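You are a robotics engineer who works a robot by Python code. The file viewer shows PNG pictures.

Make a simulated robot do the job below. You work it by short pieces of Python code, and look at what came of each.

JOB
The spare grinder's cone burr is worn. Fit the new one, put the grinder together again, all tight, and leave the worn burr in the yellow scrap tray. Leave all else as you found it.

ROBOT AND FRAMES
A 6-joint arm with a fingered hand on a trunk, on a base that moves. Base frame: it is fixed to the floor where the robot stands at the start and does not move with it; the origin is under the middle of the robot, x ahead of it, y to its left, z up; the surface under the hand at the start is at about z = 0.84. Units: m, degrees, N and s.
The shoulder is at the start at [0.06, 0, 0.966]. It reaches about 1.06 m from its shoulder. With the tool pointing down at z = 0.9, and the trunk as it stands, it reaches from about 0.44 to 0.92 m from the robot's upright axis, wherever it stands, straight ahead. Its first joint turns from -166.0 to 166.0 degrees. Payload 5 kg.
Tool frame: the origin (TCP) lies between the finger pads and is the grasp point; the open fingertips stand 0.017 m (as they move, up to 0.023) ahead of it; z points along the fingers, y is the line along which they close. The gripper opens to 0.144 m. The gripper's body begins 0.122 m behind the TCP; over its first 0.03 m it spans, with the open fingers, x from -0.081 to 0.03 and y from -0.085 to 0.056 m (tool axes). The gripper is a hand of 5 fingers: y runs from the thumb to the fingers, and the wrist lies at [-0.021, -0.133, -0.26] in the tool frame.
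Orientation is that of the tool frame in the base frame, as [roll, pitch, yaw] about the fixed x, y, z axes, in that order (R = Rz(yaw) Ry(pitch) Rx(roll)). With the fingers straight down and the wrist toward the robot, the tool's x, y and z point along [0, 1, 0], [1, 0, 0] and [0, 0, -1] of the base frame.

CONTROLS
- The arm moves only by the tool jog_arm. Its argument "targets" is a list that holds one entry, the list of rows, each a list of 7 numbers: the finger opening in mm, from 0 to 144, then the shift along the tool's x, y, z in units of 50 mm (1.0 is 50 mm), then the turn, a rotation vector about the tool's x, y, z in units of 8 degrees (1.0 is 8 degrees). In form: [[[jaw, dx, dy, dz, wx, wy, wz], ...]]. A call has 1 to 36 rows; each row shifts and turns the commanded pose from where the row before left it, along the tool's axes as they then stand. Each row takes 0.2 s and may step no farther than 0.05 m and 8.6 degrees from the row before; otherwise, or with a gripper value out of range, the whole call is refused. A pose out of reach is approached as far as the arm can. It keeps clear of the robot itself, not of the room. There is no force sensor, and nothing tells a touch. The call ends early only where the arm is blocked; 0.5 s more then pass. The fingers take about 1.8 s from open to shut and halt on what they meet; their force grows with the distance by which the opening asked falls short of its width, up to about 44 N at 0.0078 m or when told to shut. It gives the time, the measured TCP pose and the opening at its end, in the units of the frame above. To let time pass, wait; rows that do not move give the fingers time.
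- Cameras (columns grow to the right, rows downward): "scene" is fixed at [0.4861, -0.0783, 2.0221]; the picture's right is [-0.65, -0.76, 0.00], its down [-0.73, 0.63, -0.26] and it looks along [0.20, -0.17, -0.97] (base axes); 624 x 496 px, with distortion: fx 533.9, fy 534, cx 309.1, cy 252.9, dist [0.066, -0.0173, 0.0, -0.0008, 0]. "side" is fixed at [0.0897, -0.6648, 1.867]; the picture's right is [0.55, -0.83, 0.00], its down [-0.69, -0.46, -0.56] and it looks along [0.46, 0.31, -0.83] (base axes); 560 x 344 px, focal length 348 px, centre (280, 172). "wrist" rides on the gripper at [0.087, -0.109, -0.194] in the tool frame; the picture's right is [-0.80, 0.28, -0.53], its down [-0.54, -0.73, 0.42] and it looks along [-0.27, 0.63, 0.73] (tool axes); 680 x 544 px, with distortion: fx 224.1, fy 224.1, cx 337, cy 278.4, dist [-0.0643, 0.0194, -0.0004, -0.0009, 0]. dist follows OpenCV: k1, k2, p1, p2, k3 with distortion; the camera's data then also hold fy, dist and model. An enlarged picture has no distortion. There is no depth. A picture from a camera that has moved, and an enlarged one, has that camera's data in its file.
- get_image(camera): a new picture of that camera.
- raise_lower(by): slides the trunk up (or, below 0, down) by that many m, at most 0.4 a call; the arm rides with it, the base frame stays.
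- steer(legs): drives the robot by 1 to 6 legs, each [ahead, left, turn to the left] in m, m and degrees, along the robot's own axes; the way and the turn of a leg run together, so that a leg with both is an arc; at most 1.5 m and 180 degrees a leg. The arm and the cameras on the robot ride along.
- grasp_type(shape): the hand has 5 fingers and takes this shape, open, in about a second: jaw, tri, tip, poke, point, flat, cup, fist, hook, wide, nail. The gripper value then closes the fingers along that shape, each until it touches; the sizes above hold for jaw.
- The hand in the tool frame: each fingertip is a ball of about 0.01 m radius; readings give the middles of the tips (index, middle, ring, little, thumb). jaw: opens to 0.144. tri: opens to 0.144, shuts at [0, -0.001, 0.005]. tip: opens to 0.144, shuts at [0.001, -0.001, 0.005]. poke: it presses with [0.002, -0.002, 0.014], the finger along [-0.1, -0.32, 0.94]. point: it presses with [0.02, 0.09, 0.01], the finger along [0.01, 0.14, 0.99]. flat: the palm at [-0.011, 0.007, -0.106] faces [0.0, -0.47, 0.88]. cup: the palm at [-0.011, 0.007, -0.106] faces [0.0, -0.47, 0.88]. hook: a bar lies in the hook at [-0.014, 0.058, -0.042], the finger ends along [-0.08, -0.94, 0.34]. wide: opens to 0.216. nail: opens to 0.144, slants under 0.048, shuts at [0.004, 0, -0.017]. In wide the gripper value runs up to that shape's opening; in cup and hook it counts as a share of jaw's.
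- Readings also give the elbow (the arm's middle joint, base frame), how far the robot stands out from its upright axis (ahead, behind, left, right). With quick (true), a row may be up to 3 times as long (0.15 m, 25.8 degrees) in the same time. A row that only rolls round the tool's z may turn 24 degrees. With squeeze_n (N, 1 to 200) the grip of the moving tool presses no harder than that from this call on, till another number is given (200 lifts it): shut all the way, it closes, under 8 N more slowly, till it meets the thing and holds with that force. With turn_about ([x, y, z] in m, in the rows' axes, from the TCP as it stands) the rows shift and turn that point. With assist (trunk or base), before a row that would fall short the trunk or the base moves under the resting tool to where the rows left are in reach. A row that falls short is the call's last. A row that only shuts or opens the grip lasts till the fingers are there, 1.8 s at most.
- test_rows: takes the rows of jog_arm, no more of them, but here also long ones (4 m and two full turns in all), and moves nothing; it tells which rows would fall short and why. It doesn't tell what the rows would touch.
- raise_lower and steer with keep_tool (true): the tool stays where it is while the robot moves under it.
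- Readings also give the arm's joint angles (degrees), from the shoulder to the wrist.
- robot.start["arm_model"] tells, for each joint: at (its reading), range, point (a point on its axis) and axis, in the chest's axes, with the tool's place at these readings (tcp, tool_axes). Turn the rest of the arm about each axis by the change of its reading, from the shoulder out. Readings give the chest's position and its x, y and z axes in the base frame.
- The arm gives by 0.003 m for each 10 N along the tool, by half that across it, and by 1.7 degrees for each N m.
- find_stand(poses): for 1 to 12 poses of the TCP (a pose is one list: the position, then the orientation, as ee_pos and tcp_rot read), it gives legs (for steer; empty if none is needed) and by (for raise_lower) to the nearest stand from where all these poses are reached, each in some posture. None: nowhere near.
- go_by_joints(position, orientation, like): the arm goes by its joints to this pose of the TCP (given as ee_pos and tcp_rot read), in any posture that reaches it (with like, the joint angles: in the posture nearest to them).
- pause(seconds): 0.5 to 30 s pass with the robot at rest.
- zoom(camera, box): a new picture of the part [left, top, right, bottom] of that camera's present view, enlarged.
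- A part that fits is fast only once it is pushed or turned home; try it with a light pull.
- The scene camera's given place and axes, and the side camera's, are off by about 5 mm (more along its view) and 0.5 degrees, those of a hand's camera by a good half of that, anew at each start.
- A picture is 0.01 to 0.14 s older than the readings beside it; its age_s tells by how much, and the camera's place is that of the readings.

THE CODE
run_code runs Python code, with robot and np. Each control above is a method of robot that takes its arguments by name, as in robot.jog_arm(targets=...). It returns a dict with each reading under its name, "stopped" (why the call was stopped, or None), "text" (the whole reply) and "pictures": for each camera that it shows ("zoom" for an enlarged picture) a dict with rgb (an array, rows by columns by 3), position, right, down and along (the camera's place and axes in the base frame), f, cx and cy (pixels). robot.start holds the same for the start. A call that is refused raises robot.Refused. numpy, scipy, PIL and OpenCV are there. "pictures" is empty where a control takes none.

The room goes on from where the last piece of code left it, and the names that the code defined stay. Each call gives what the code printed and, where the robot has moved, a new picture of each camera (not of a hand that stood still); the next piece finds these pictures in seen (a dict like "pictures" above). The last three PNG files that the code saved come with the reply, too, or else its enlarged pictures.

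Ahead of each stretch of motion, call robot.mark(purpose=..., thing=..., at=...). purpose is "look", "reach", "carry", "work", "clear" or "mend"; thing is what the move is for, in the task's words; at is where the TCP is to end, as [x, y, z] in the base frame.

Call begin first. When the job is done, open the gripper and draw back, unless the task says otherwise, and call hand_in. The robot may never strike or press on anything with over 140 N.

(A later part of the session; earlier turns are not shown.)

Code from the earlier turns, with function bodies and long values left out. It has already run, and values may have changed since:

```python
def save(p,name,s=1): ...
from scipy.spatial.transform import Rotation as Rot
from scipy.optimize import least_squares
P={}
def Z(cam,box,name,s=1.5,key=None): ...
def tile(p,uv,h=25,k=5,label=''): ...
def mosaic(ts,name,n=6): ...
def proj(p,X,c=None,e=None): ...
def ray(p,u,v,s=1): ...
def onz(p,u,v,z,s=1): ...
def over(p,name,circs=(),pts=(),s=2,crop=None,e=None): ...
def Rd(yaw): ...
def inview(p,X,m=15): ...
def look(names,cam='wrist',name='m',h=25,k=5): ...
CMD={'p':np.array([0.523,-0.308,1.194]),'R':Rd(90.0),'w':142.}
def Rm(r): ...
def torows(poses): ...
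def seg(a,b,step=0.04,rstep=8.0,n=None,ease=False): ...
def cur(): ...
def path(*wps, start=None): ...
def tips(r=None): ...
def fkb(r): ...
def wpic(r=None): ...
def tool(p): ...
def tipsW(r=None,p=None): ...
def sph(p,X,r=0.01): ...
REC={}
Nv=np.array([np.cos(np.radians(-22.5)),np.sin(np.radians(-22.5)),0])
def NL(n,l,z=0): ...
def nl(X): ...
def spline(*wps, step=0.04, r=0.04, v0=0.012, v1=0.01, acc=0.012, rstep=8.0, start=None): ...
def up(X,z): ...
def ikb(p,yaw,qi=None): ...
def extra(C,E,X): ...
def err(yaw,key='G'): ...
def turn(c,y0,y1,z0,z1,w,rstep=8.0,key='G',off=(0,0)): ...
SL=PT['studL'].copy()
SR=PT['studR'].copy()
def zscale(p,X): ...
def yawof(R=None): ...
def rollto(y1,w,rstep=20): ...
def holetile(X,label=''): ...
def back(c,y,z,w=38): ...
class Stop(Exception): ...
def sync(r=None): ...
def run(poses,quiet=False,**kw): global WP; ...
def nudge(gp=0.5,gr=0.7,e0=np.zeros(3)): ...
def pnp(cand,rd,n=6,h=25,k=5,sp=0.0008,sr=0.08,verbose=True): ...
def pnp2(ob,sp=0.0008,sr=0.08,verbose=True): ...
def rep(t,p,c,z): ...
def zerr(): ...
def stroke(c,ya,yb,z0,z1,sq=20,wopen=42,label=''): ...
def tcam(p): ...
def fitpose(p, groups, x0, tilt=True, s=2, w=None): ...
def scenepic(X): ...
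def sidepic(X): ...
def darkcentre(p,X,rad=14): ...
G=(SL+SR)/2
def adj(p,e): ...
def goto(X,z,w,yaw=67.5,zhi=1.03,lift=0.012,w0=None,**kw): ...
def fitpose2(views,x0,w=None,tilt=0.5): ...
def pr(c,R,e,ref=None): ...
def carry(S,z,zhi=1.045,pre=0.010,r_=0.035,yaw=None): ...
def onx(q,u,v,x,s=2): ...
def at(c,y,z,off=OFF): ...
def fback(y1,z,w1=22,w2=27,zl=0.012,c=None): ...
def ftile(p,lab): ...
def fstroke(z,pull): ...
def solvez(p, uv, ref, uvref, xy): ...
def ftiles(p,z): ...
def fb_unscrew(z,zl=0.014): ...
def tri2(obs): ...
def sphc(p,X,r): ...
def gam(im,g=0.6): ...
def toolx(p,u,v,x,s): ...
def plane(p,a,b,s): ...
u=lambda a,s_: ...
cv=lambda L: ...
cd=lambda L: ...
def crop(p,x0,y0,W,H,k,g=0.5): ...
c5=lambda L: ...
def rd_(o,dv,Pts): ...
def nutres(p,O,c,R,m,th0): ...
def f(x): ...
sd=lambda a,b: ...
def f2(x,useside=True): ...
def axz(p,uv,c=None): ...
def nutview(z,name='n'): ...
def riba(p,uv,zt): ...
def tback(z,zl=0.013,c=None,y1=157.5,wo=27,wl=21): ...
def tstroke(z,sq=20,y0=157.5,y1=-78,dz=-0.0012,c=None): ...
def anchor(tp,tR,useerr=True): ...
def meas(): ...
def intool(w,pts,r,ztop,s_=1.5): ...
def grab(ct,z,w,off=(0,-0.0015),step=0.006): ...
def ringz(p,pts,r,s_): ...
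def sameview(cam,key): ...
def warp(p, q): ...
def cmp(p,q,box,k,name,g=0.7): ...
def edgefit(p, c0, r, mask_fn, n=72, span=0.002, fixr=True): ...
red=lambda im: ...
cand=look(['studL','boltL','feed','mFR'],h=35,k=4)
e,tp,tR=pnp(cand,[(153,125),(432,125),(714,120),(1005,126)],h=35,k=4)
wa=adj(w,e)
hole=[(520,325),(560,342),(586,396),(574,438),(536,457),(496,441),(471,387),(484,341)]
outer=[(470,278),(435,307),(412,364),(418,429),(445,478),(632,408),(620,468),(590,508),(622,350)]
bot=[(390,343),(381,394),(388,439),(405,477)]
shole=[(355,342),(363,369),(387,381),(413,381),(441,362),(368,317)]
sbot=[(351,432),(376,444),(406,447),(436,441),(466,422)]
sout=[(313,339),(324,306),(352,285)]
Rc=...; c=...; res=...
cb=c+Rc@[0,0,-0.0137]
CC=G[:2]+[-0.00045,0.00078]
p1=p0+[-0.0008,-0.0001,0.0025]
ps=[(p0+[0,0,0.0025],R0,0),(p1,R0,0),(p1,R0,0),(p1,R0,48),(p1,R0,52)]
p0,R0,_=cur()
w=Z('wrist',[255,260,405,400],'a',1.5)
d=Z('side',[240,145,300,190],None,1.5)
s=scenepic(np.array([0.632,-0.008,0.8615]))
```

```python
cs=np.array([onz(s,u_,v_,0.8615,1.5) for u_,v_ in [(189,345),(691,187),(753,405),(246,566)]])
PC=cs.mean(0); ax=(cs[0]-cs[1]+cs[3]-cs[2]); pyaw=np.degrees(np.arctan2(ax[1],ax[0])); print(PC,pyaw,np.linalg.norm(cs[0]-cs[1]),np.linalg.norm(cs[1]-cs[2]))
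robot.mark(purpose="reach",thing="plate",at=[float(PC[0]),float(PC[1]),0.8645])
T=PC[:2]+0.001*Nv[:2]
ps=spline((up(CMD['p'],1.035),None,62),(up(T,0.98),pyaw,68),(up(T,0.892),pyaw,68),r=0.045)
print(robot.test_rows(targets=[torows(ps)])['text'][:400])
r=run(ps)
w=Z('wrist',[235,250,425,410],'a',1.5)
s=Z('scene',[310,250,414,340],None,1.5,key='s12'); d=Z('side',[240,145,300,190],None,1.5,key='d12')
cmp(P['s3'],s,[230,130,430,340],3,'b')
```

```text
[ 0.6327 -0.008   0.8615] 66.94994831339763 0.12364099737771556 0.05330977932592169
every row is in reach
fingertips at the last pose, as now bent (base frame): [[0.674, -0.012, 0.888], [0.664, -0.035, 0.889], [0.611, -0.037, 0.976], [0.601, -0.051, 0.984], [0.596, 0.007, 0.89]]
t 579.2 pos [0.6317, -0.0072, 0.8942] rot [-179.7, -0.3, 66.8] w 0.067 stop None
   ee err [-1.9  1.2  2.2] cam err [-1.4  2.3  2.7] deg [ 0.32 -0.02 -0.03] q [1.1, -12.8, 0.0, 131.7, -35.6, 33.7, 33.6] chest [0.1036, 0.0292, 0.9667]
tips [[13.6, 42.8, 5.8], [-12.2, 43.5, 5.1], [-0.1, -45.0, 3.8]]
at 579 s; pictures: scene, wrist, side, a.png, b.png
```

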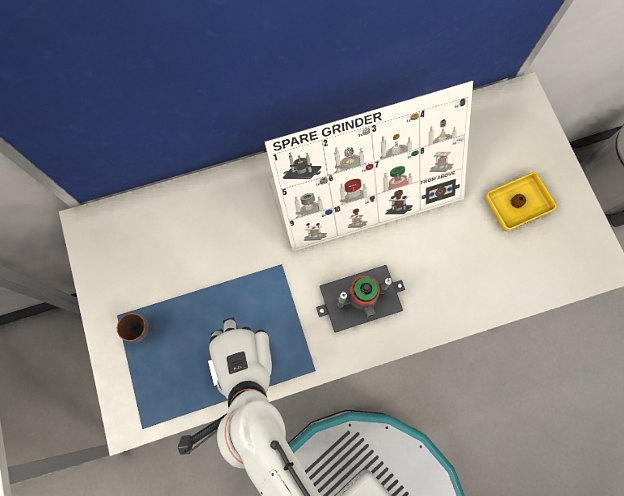

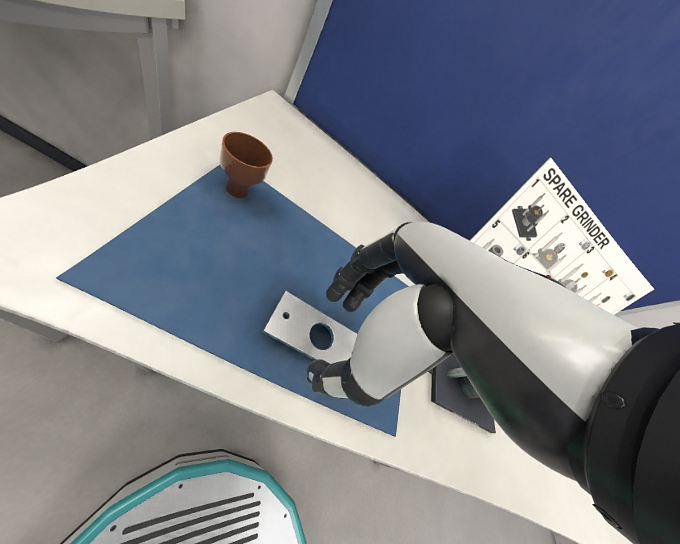

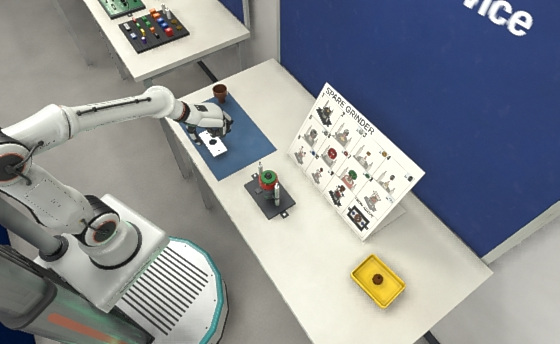

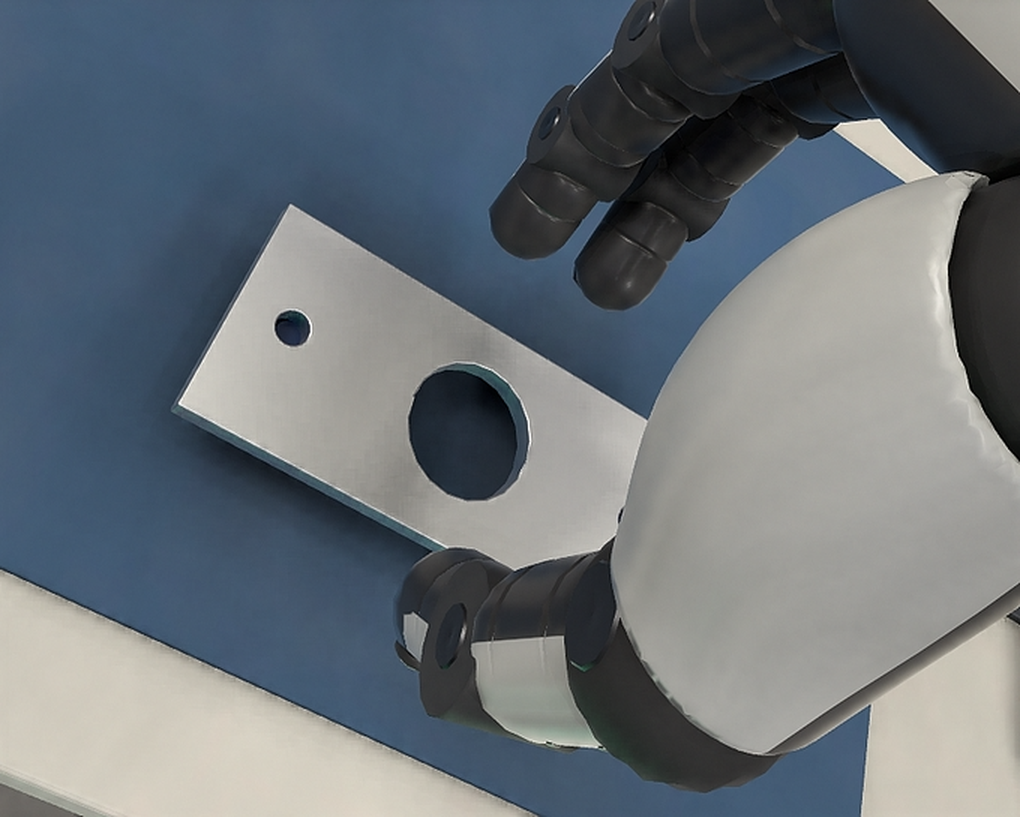

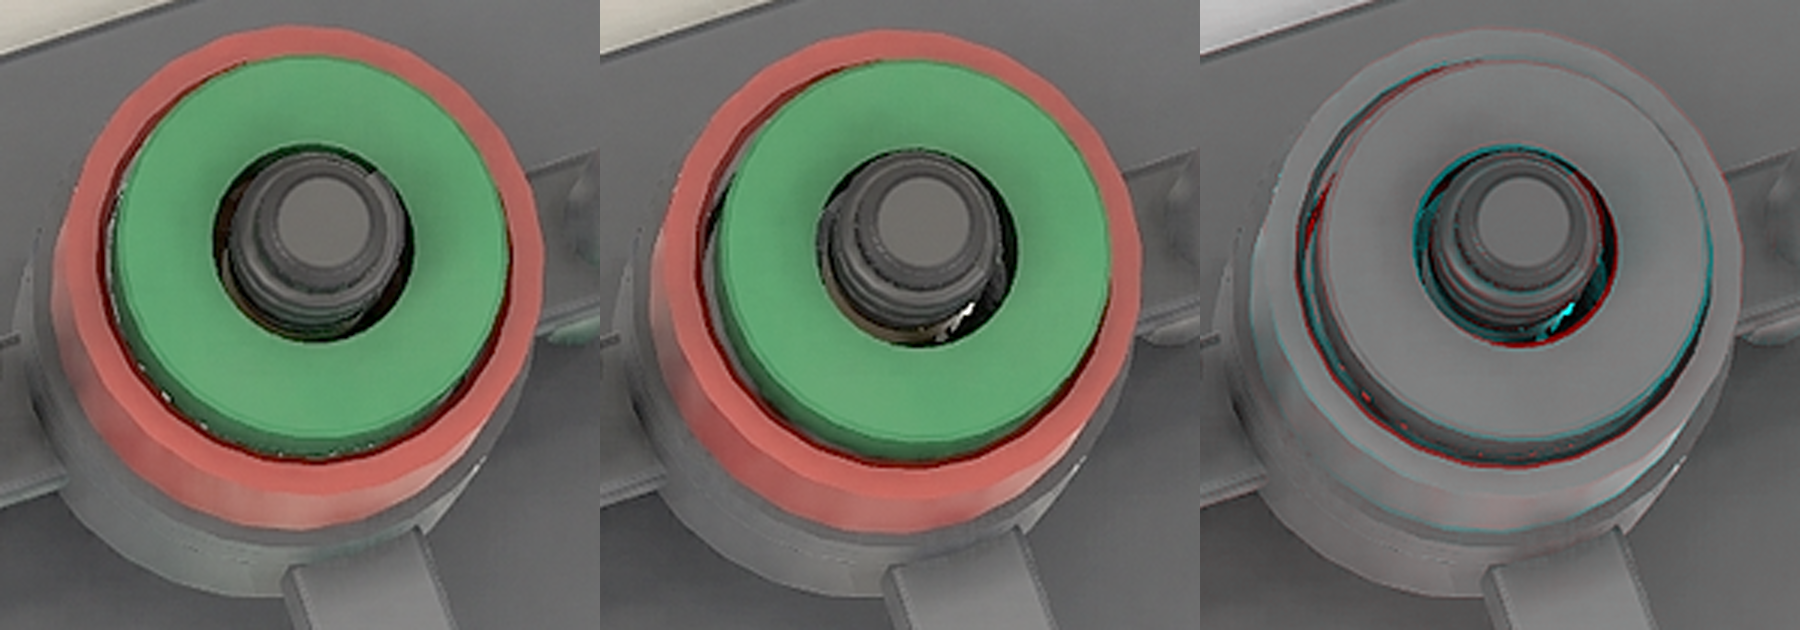

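```python
PL,PW,PH=0.12364/2,0.0534/2,0.048
def fitplate(views,x0,prior=(0.02,0.02,0.02,0.3,0.3,0.3)):
    # plate frame: x long axis (toward L), z up, y = z cross x (toward the robot's side); views: (pic,s,items)
    def un(x): return x[:3],Rot.from_rotvec([x[3],x[4],0]).as_matrix()@Rot.from_rotvec([0,0,x[5]]).as_matrix()
    def f(x):
        c,R=un(x); o=[]
        for p,s_,items in views:
            for kind,val,(u_,v_) in items:
                a,d_=ray(p,u_,v_,s_); a=R.T@(a-c); d_=R.T@d_; q=a-d_*a[2]/d_[2]
                if kind=='p': o+=[q[0]-val[0],q[1]-val[1]]
                elif kind=='y': o+=[q[1]-val]
                elif kind=='x': o+=[q[0]-val]
                elif kind=='c': o+=[np.hypot(q[0]-val[0],q[1]-val[1])-val[2]]
        return np.r_[np.array(o)*5e3,(x-x0)/np.array(prior)]
    r_=least_squares(f,np.array(x0,float),x_scale=1e-3); c,R=un(r_.x); return c,R,np.abs(r_.fun[:-6]).max()/5
items=[('p',(PL,-PW),(290,204)),('p',(PL,PW),(177,403)),('p',(PH,0),(293,328.5)),('p',(0,0),(469,431)),('y',-PW,(646,418)),('y',PW,(440,546))]
c,Rp,res=fitplate([(tcam(w),1.5,items)],np.array([0,0,-0.0327,0,0,0]),prior=(0.02,0.02,0.002,0.01,0.01,0.3))
print(c*1000,Rp[:,2],np.degrees(np.arctan2(Rp[1,0],Rp[0,0])),res,meas()[0])
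print(REC['plate']['pic']['rgb'].shape); save(REC['plate']['pic'],'a.png',1.5)
```

```text
[ -1.3383  -1.6609 -33.4644] [0.0102 0.0089 0.9999] -0.09895835863884361 0.30686103690469313 [ 0.632  -0.0067  0.8945]
(545, 680, 3)
at 579 s; pictures: a.png
```

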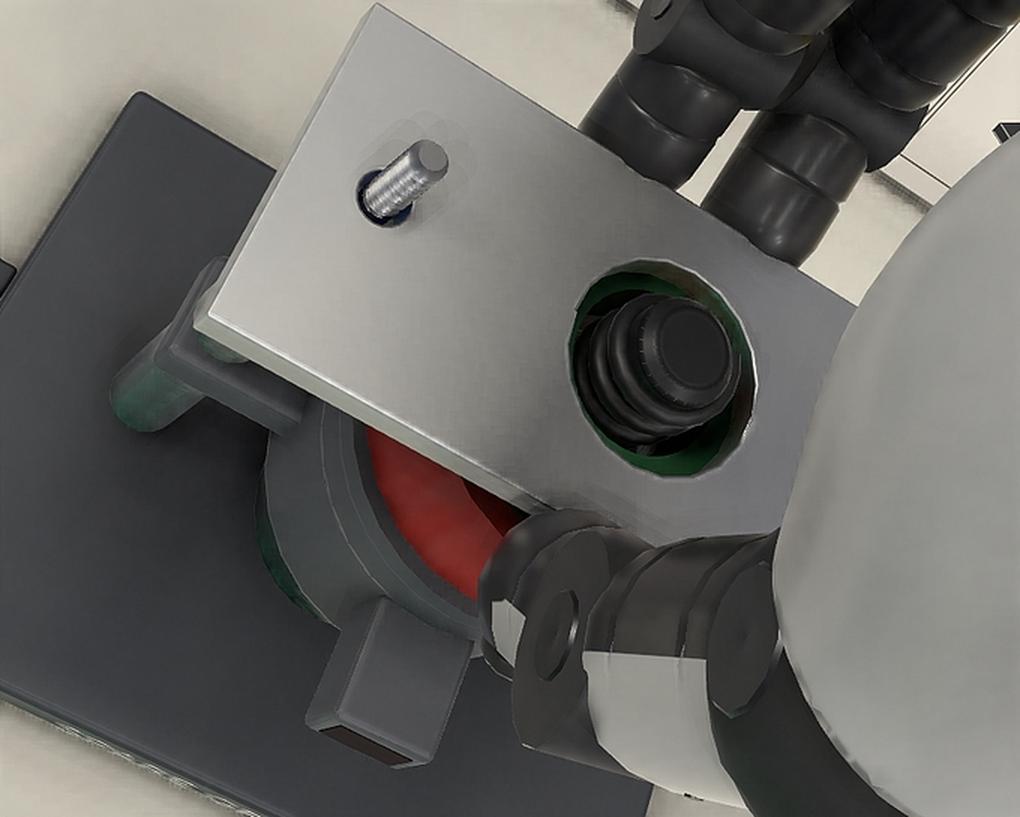

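```python
ct=c*[1,-1,-1]
r=grab(ct,0.8643,68,off=(0,-0.0006),step=0.008)
w=Z('wrist',[235,250,425,410],'a',1.5)
```

```text
t 580.6 pos [0.6338, -0.0088, 0.8628] rot [-179.7, -0.3, 66.8] w 0.067 stop None
   ee err [-1.4  1.7  1. ] cam err [-0.7  0.8  1.7] deg [ 0.3   0.04 -0.08] q [1.5, -9.9, 0.0, 133.8, -38.7, 28.4, 39.8] chest [0.1037, 0.0292, 0.9667]
tips [[13.6, 42.8, 5.8], [-12.2, 43.5, 5.1], [-0.1, -45.0, 3.8]]
at 581 s; pictures: scene, wrist, side, a.png
```

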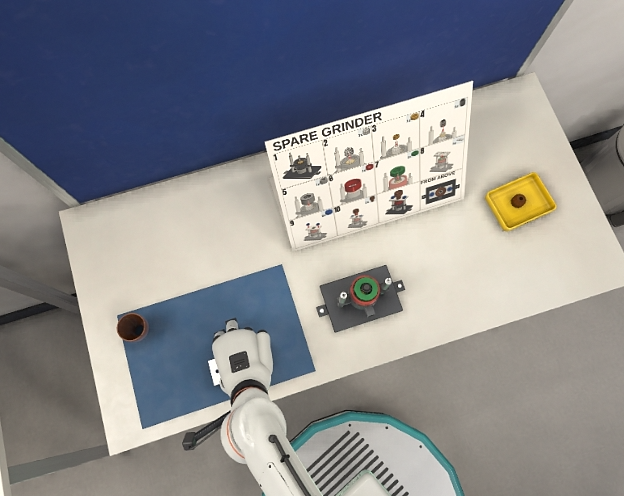

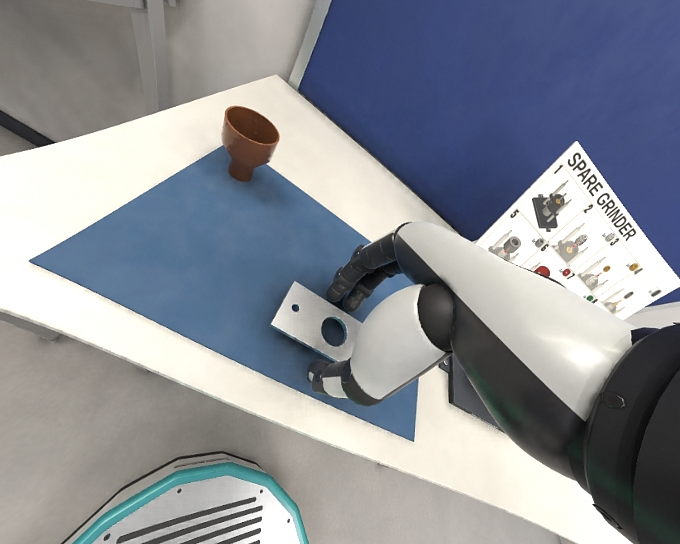

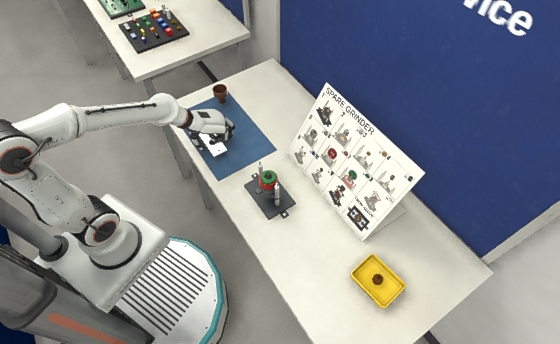

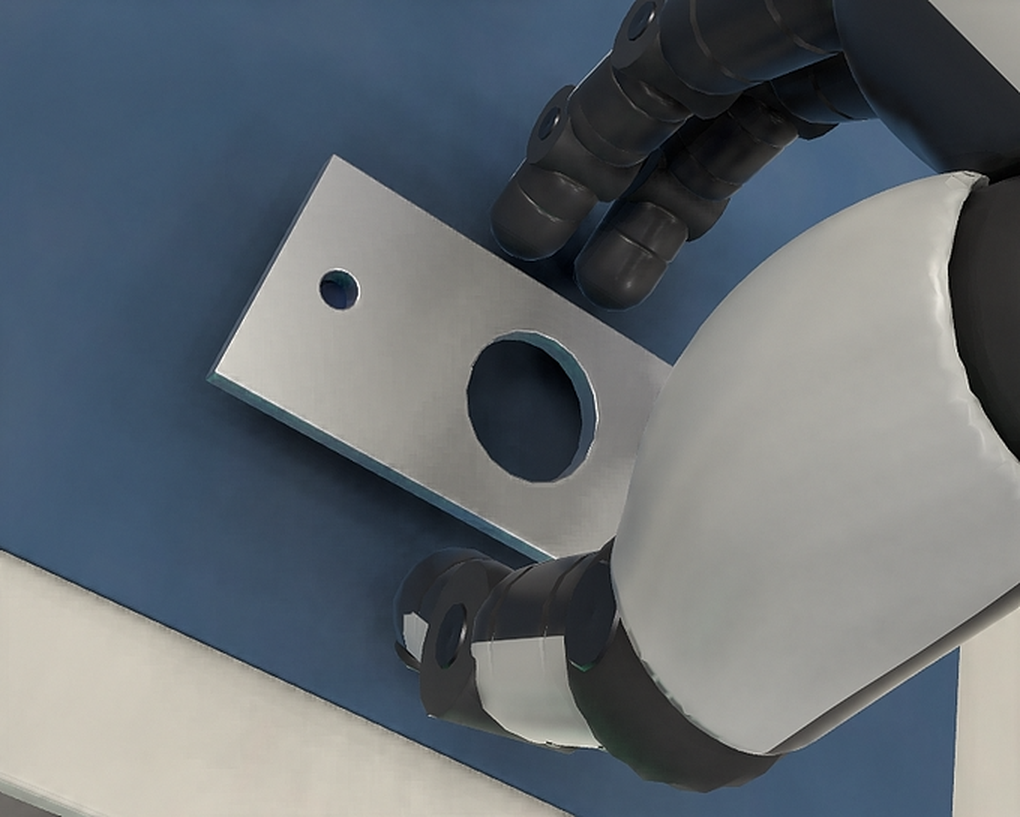

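```python
items=[('p',(PL,-PW),(334,154)),('p',(PL,PW),(215,372)),('p',(PH,0),(339.5,289.5)),('p',(0,0),(533,406)),('y',-PW,(672,366)),('y',PW,(556,559))]
c,Rp,res=fitplate([(tcam(w),1.5,items)],np.array([0,0,-0.003,0,0,0]),prior=(0.02,0.02,0.01,0.01,0.01,0.3))
print(c*1000,Rp[:,2],np.degrees(np.arctan2(Rp[1,0],Rp[0,0])),res,meas()[0])
items=[('p',(PL,-PW),(377,3)),('p',(PL,PW),(208,314)),('p',(PH,0),(385,197)),('p',(0,0),(662,368)),('y',-PW,(857,303)),('y',PW,(552,509))]
c0,Rp0,res=fitplate([(tcam(REC['plate']['pic']),1.5,items)],np.array([0,0,-0.003,0,0,0]),prior=(0.02,0.02,0.01,0.01,0.01,0.3))
print(c0*1000,Rp0[:,2],np.degrees(np.arctan2(Rp0[1,0],Rp0[0,0])),res)
```

```text
[-0.2738  1.3054 -2.0235] [0.0013 0.004  1.    ] 0.11449692965665374 0.24783411647415213 [ 0.6342 -0.0093  0.8632]
[-1.9062 -1.2124 -3.8212] [0.0051 0.0115 0.9999] -0.10636421527980859 0.5596182497622226
at 581 s; pictures: none, as the robot has not moved
```

```python
p0,R0,_=cur(); p1=p0+[0,0,0.0012]
r=run([(p1,R0,62),(p1,R0,0)],squeeze_n=14,quiet=True)
robot.mark(purpose="carry",thing="plate",at=[0.5719,-0.303,0.9655])
r=run(path(dict(p=p1+[0,0,0.006],step=0.003),dict(p=p1+[0,0,0.024],step=0.009)))
w=Z('wrist',[235,250,425,410],'a',1.5)
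```

```text
t 582.1 pos [0.6353, -0.0116, 0.8643] rot [-179.7, -0.3, 66.8] w 0.0523 stop None
   ee err [ 0.1 -1.1  1.3] cam err [-0.8  0.1  2.2] deg [ 0.34 -0.01 -0.1 ] q [1.7, -10.0, 0.0, 133.6, -38.3, 28.6, 39.1] chest [0.1037, 0.0292, 0.9667]
t 583.3 pos [0.6344, -0.0089, 0.8888] rot [-179.8, -0.3, 66.8] w 0.0485 stop None
   ee err [-0.8  1.6  1.8] cam err [-0.2  0.1  1. ] deg [ 0.28 -0.05 -0.12] q [1.6, -11.9, 0.0, 131.8, -35.8, 32.4, 34.3] chest [0.1037, 0.0292, 0.9666]
tips [[12.3, 32.0, 6.2], [-12.5, 31.9, 5.7], [0.1, -37.7, 3.6]]
at 583 s; pictures: scene, wrist, side, a.png
```

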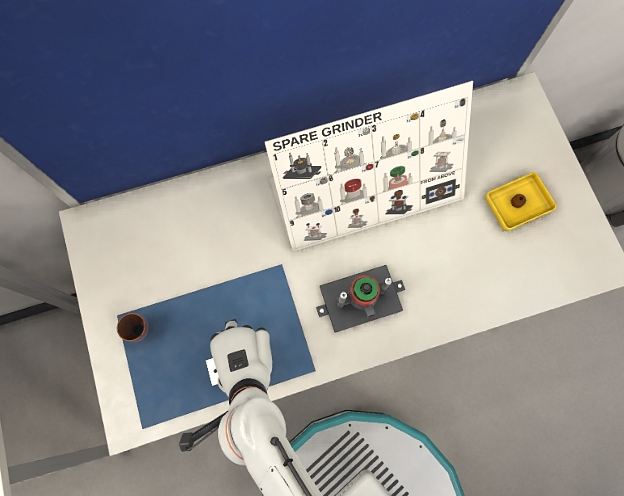

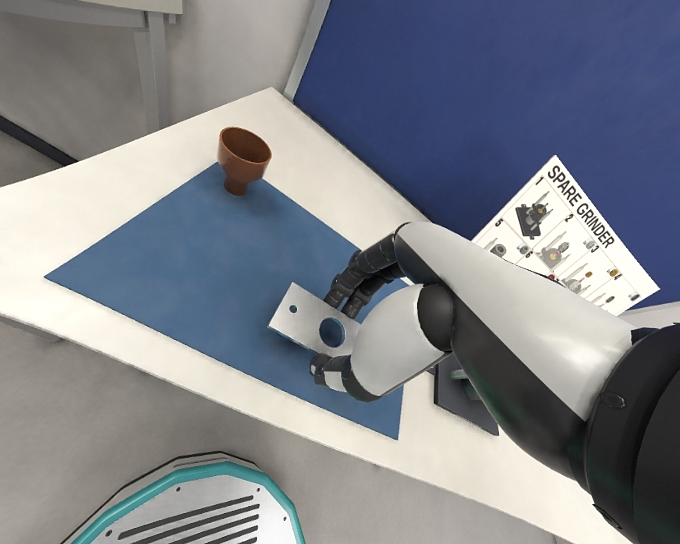

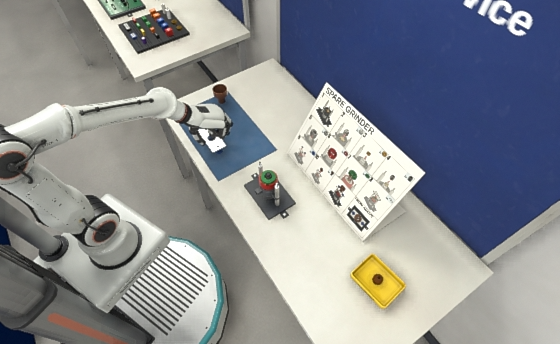

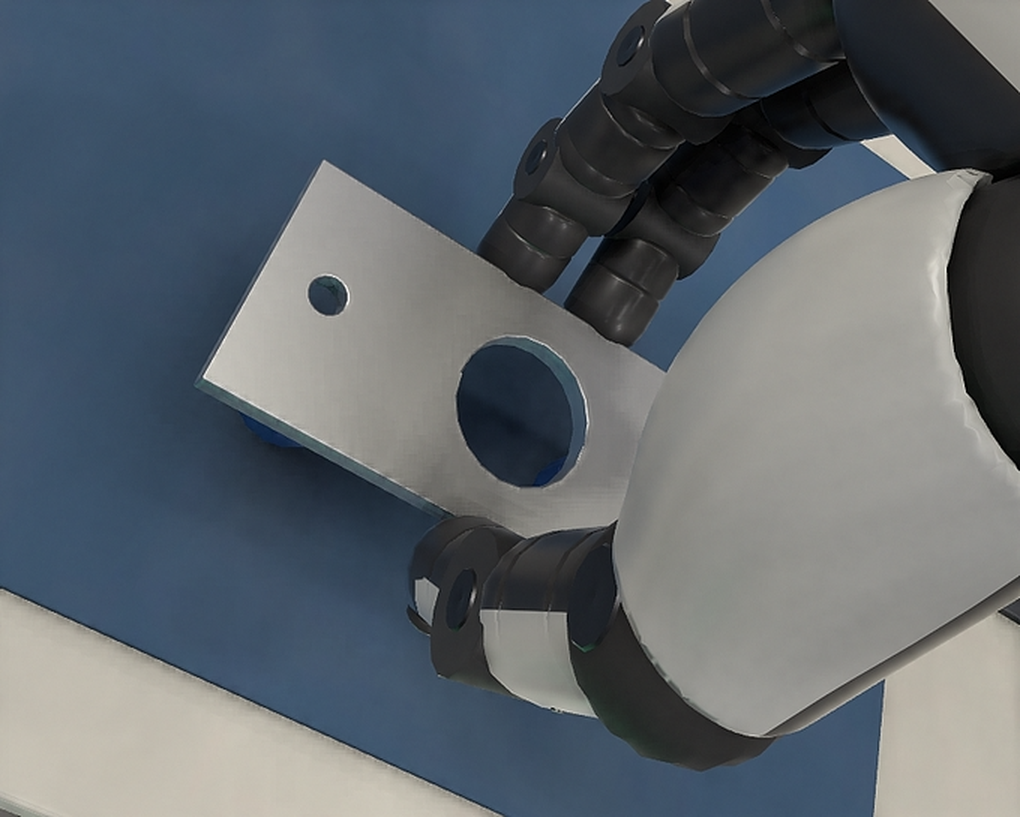

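```python
items=[('p',(PL,-PW),(324,159)),('p',(PL,PW),(203,376)),('p',(PH,0),(328.5,294.5)),('p',(0,0),(522.5,411)),('y',-PW,(667,373)),('y',PW,(459,515))]
c,Rp,res=fitplate([(tcam(w),1.5,items)],np.array([0,0,-0.003,0,0,0]),prior=(0.02,0.02,0.003,0.1,0.1,0.3))
print(c*1000,Rp[:,2],np.degrees(np.arctan2(Rp[1,0],Rp[0,0])),res)
ct=c*[1,-1,-1]; P['plate_hold0']=w
syaw=np.degrees(np.arctan2(*(SL-SR)[[1,0]])); print(syaw)
yw=syaw-np.degrees(np.arctan2(Rp[1,0],Rp[0,0]))+0.1
T=G[:2]-(Rd(yw)@[ct[0],ct[1],0])[:2]+[0.0005,0.0002]
ps=spline((up(CMD['p'],1.00),),(up(T,1.045),yw),(up(T,0.9925),yw),r=0.035,step=0.035,acc=0.008,v1=0.007)
for p_,_,_ in ps: print(np.round(p_,4),round(np.linalg.norm(p_[:2]-T),4))
```

```text
[ 0.7719  2.3207 -4.0686] [0.0103 0.0028 0.9999] -0.17547355310925208 0.3901224909895612
67.3604079302241
[ 0.6352 -0.0105  0.902 ] 0.3001
[ 0.6352 -0.0105  0.924 ] 0.3001
[ 0.6352 -0.0105  0.9531] 0.3001
[ 0.6344 -0.0145  0.9855] 0.296
[ 0.6291 -0.0401  1.0044] 0.2699
[ 0.6226 -0.0715  1.0093] 0.2378
[ 0.6159 -0.1038  1.0143] 0.2048
[ 0.6093 -0.1354  1.0191] 0.1725
[ 0.6028 -0.167   1.024 ] 0.1403
[ 0.5961 -0.1993  1.0289] 0.1073
[ 0.5895 -0.2309  1.0338] 0.075
[ 0.5828 -0.2632  1.0387] 0.042
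[ 0.5767 -0.2927  1.0387] 0.0119
[ 0.5743 -0.3043  1.0197] 0.0
[ 0.5743 -0.3044  1.0025] 0.0
[ 0.5743 -0.3044  0.9925] 0.0
at 583 s; pictures: none, as the robot has not moved
```

```python
r=run(ps)
w=Z('wrist',[235,250,425,410],'a',1.5)
d=Z('side',[240,140,305,190],'b',1.5)
s=Z('scene',[310,250,414,340],'c',1.5)
cand=look(['boltL','bFL','bFR','mFR','mBR','mFL'],h=35,k=4)
```

```text
t 587.7 pos [0.5727, -0.3048, 0.9933] rot [-179.8, -0.3, 67.4] w 0.0479 stop None
   ee err [-1.6 -0.4  0.8] cam err [-1.  -1.3 -0.8] deg [ 0.28  0.09 -0.31] q [47.5, -5.2, 0.0, 110.1, 8.7, 50.2, -49.7] chest [0.1027, 0.0296, 0.9658]
tips [[12.3, 31.8, 5.0], [-12.5, 31.9, 5.7], [-0.6, -38.7, 3.8]]
at 588 s; pictures: scene, wrist, side, b.png, c.png, m.png
```

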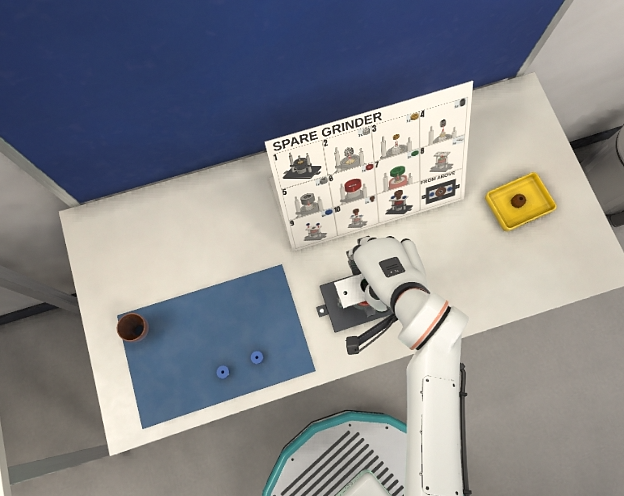

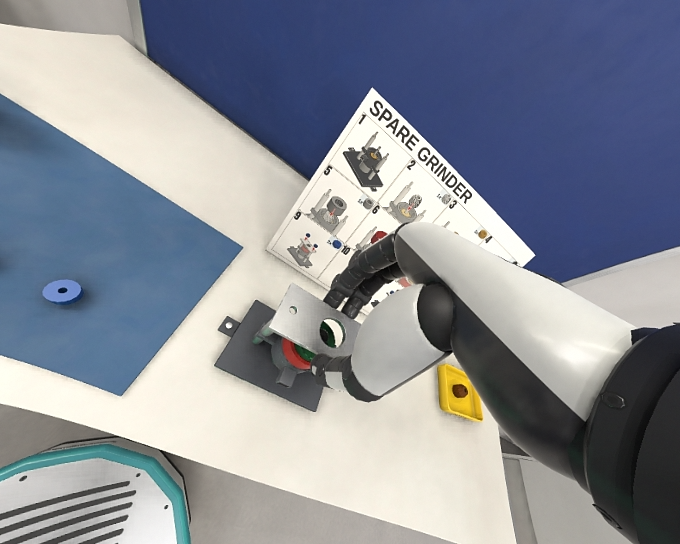

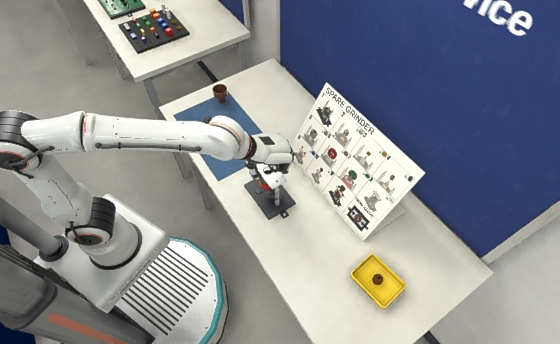

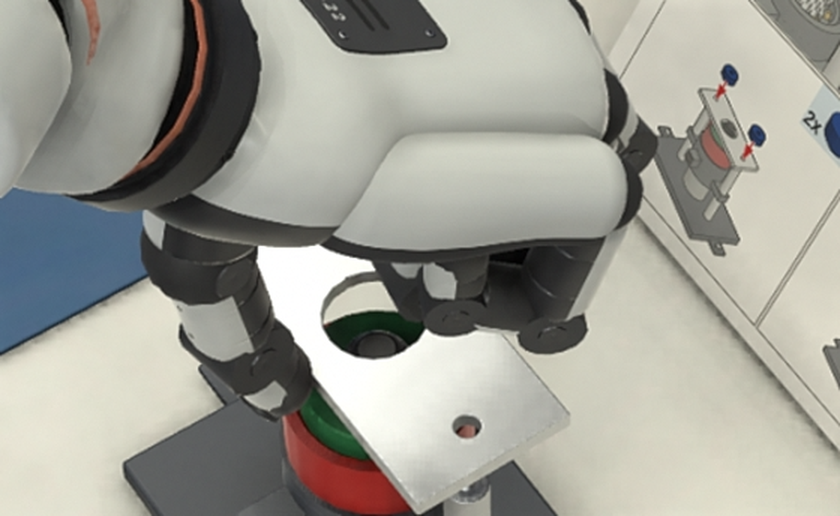

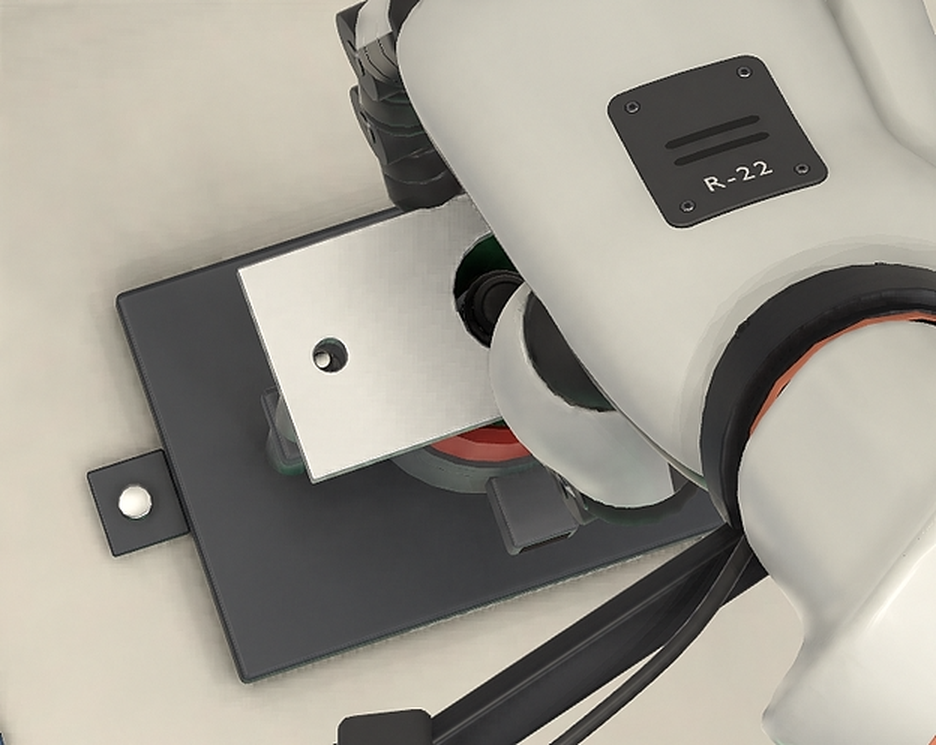

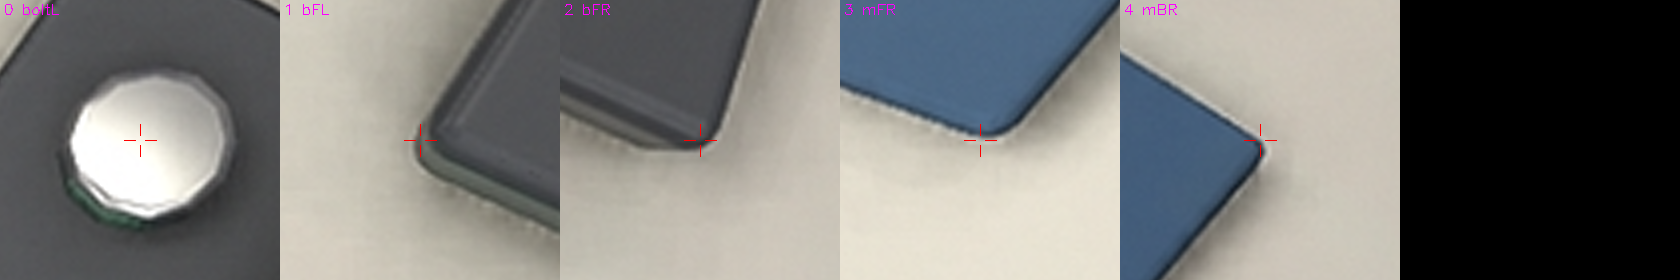

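```python
e,tp,tR=pnp(cand,[(148,141),None,None,(998,141),(1272,147)],h=35,k=4)
wa=adj(w,e)
def ptile(p,uv,lab): return tile(p,np.array(uv)/1.5-1/6,20,7,label=lab)
pick=[(s,(238,269),'sBL'),(s,(310,482),'sFL'),(s,(330.5,355),'sHL'),(d,(569,413),'dBR'),(d,(418,503),'dFR'),(d,(467,426),'dHR'),(wa,(324,163),'wBL'),(wa,(203,380),'wFL'),(wa,(328.5,298),'wHL')]
mosaic([ptile(*x) for x in pick],'m.png'); save(w,'a.png',1.5)
```

```text
pnp res 0.78 e [0.01 0.42 0.19] [ 0.03 -0.01  0.04] tool [ 0.5734 -0.3051  0.9919] err [-0.91 -0.78 -0.65] [ 0.3   0.08 -0.27]
at 588 s; pictures: m.png, a.png
```

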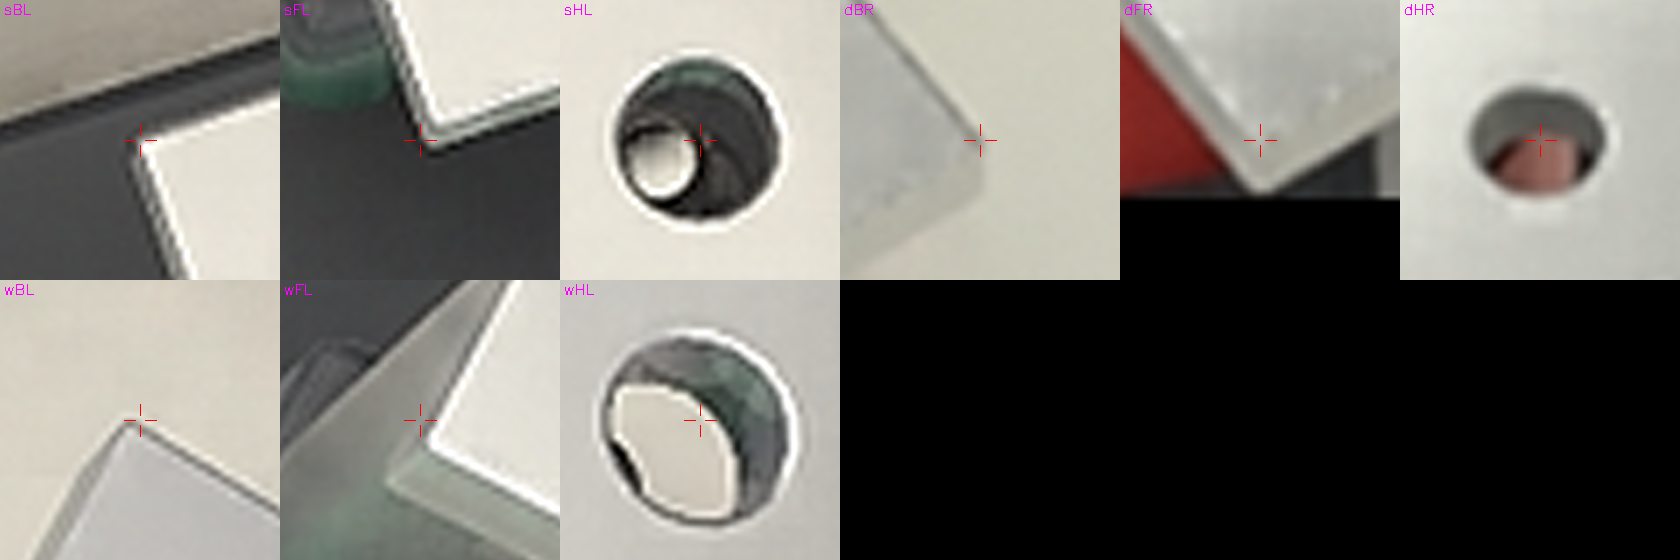

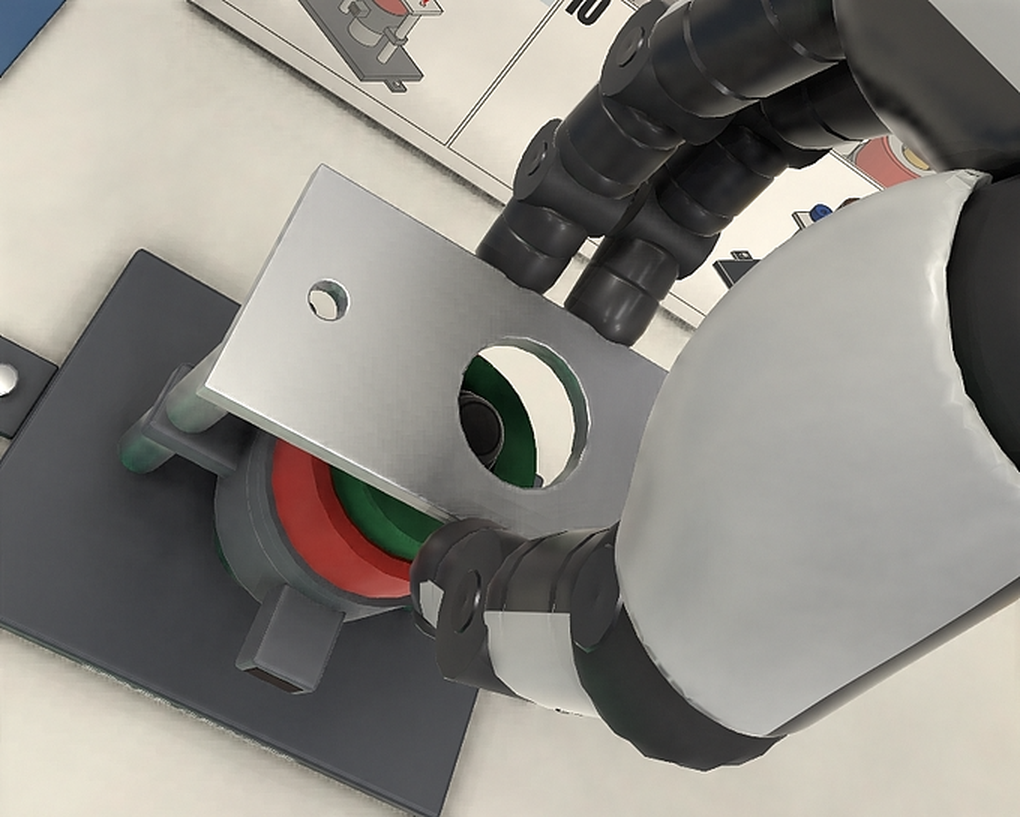

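```python
def refine(pick,rd,h=20,k=7,n=6):
    return [np.array(x[1],float)+(np.array(q)-[(i%n)*2*h*k+h*k,(i//n)*2*h*k+h*k])/k*1.5 for i,(x,q) in enumerate(zip(pick,rd))]
q=refine(pick,[(137,143),(434,129),(698,139),(984,142),(1261,148),(1537,141),(131,420),(425,442),(697,427)])
V=[(s,1.5,[('p',(PL,-PW),q[0]),('p',(PL,PW),q[1]),('p',(PH,0),q[2])]),(d,1.5,[('p',(-PL,-PW),q[3]),('p',(-PL,PW),q[4]),('p',(-PH,0),q[5])]),(wa,1.5,[('p',(PL,-PW),q[6]),('p',(PL,PW),q[7]),('p',(PH,0),q[8]),('p',(0,0),(525,413.5))])]
for VV in (V,V[:2],V[2:]):
    c,Rp,res=fitplate(VV,np.r_[G[:2],0.988,0,0,np.radians(67.4)],prior=(0.02,0.02,0.003,0.1,0.1,0.3))
    hl=c+Rp@[PH,0,-0.006]; hr=c+Rp@[-PH,0,-0.006]
    print(c,Rp[:,2],np.degrees(np.arctan2(Rp[1,0],Rp[0,0])).round(2),round(res,2),'L',((hl-up(SL,0.9765))*1000).round(2),'R',((hr-up(SR,0.9765))*1000).round(2))
print(np.linalg.norm((SL-SR)[:2]))
```

```text
[ 0.5708 -0.3035  0.9888] [-0.0048  0.0072  1.    ] 68.26 0.41 L [-1.81 -0.28  6.03] R [-0.4 -0.8  6.5]
[ 0.5709 -0.3034  0.9889] [-0.0086  0.0048  1.    ] 68.33 0.27 L [-1.79 -0.18  6.3 ] R [-0.27 -0.75  6.43]
[ 0.5704 -0.3032  0.989 ] [ 0.0075 -0.0077  0.9999] 68.04 0.16 L [-2.15 -0.01  6.7 ] R [-1.08 -0.4   6.28]
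0.09604825600046034
at 588 s; pictures: none, as the robot has not moved
```

```python
robot.mark(purpose="work",thing="plate",at=[0.5745,-0.3045,0.9655])
p0,R0,_=cur(); R1=Rot.from_rotvec([0.003,0.003,np.radians(-0.9)]).as_matrix()@R0
p1=p0+[0.0011,0.0005,-0.002]
r=run(path(dict(p=p1,R=R1,n=1),dict(p=p1+[0,0,-0.003],n=2)))
w=Z('wrist',[235,250,425,410],None,1.5); d=Z('side',[240,140,305,190],None,1.5); s=Z('scene',[310,250,414,340],None,1.5)
def platepick(c,Rp,w=None):
    L=[(s,(PL,-PW),'sBL'),(s,(PL,PW),'sFL'),(s,(PH,0),'sHL'),(d,(-PL,-PW),'dBR'),(d,(-PL,PW),'dFR'),(d,(-PH,0),'dHR')]
    pk=[(p_,(proj(p_,c+Rp@[v[0],v[1],0])+1/6)*1.5,l) for p_,v,l in L]; mosaic([ptile(*x) for x in pk],'m.png'); return pk,L
d=Z('side',[243,148,303,193],None,1.5)
pick,LL=platepick(up(G,0.9839),Rot.from_rotvec([0,0,np.radians(67.36)]).as_matrix())
```

```text
t 588.5 pos [0.574, -0.3049, 0.9892] rot [-179.7, -0.4, 66.8] w 0.0473 stop None
   ee err [-1.4 -1.   1.7] cam err [-0.1 -1.1 -0.3] deg [ 0.13 -0.06  0.12] q [47.3, -5.2, 0.0, 110.7, 8.6, 49.3, -48.7] chest [0.1027, 0.0296, 0.9657]
tips [[12.3, 31.8, 5.0], [-12.5, 31.9, 5.7], [-0.6, -38.7, 3.8]]
at 588 s; pictures: scene, wrist, side, m.png
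```

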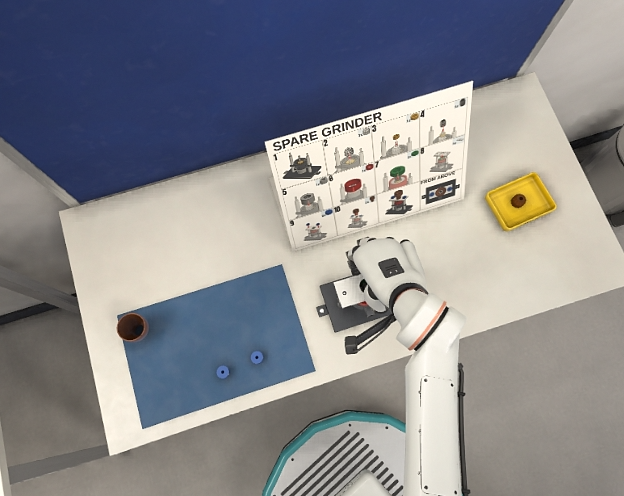

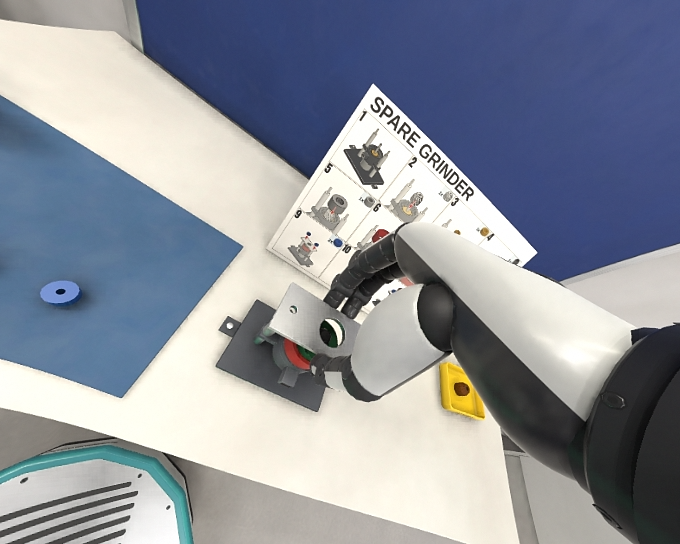

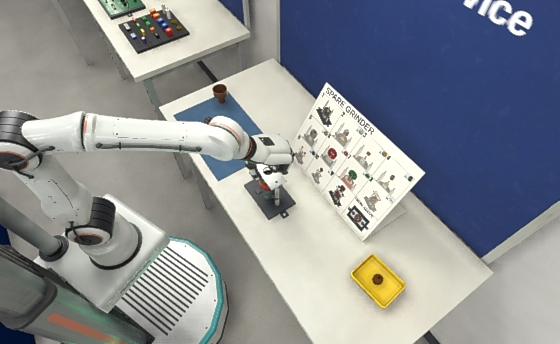

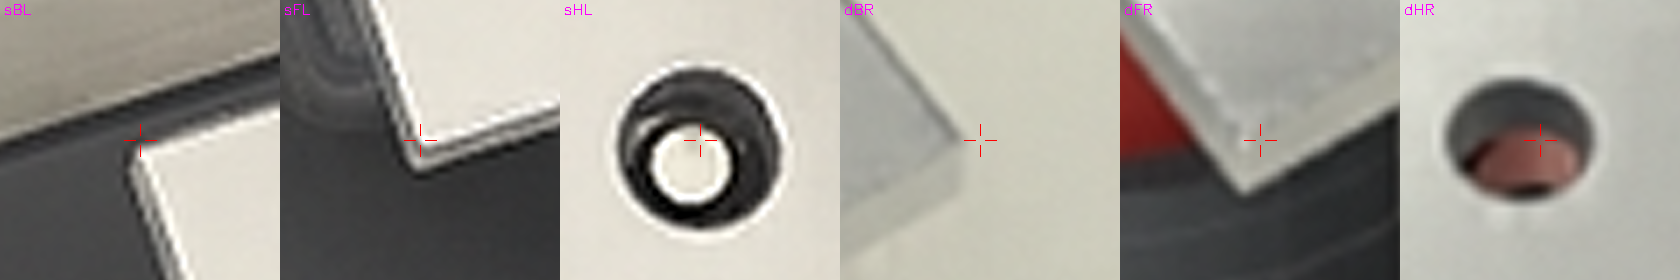

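```python
q=refine(pick,[(135,153),(421,153),(699,147),(964,143),(1243,145),(1520,139)])
V=[(s,1.5,[('p',LL[i][1],q[i]) for i in range(3)]),(d,1.5,[('p',LL[i][1],q[i]) for i in range(3,6)])]
c,Rp,res=fitplate(V,np.r_[G[:2],0.984,0,0,np.radians(67.4)],prior=(0.02,0.02,0.003,0.1,0.1,0.3))
hl=c+Rp@[PH,0,-0.006]; hr=c+Rp@[-PH,0,-0.006]
print(c,Rp[:,2],np.degrees(np.arctan2(Rp[1,0],Rp[0,0])).round(2),round(res,2),'L',((hl-up(SL,0.9765))*1000).round(2),'R',((hr-up(SR,0.9765))*1000).round(2))
```

```text
[ 0.5714 -0.302   0.9853] [-0.0119 -0.033   0.9994] 67.56 0.22 L [-0.65  1.19  4.51] R [-0.31  1.16  1.15]
at 588 s; pictures: none, as the robot has not moved
```

```python
c,Rp,res=fitplate(V,np.r_[G[:2],0.984,0,0,np.radians(67.4)],prior=(0.02,0.02,0.003,0.003,0.003,0.3))
hl=c+Rp@[PH,0,-0.006]; hr=c+Rp@[-PH,0,-0.006]
print(c,Rp[:,2],np.degrees(np.arctan2(Rp[1,0],Rp[0,0])).round(2),round(res,2),'L',((hl-up(SL,0.9765))*1000).round(2),'R',((hr-up(SR,0.9765))*1000).round(2))
save(w,'a.png',1.5)
cand=look(['boltL','mFR','mBR'],h=35,k=4)
```

```text
[ 0.5714 -0.3024  0.9842] [-0.0009 -0.0009  1.    ] 67.22 0.27 L [-0.48  0.52  1.71] R [-0.68  0.66  1.6 ]
at 588 s; pictures: a.png, m.png
```

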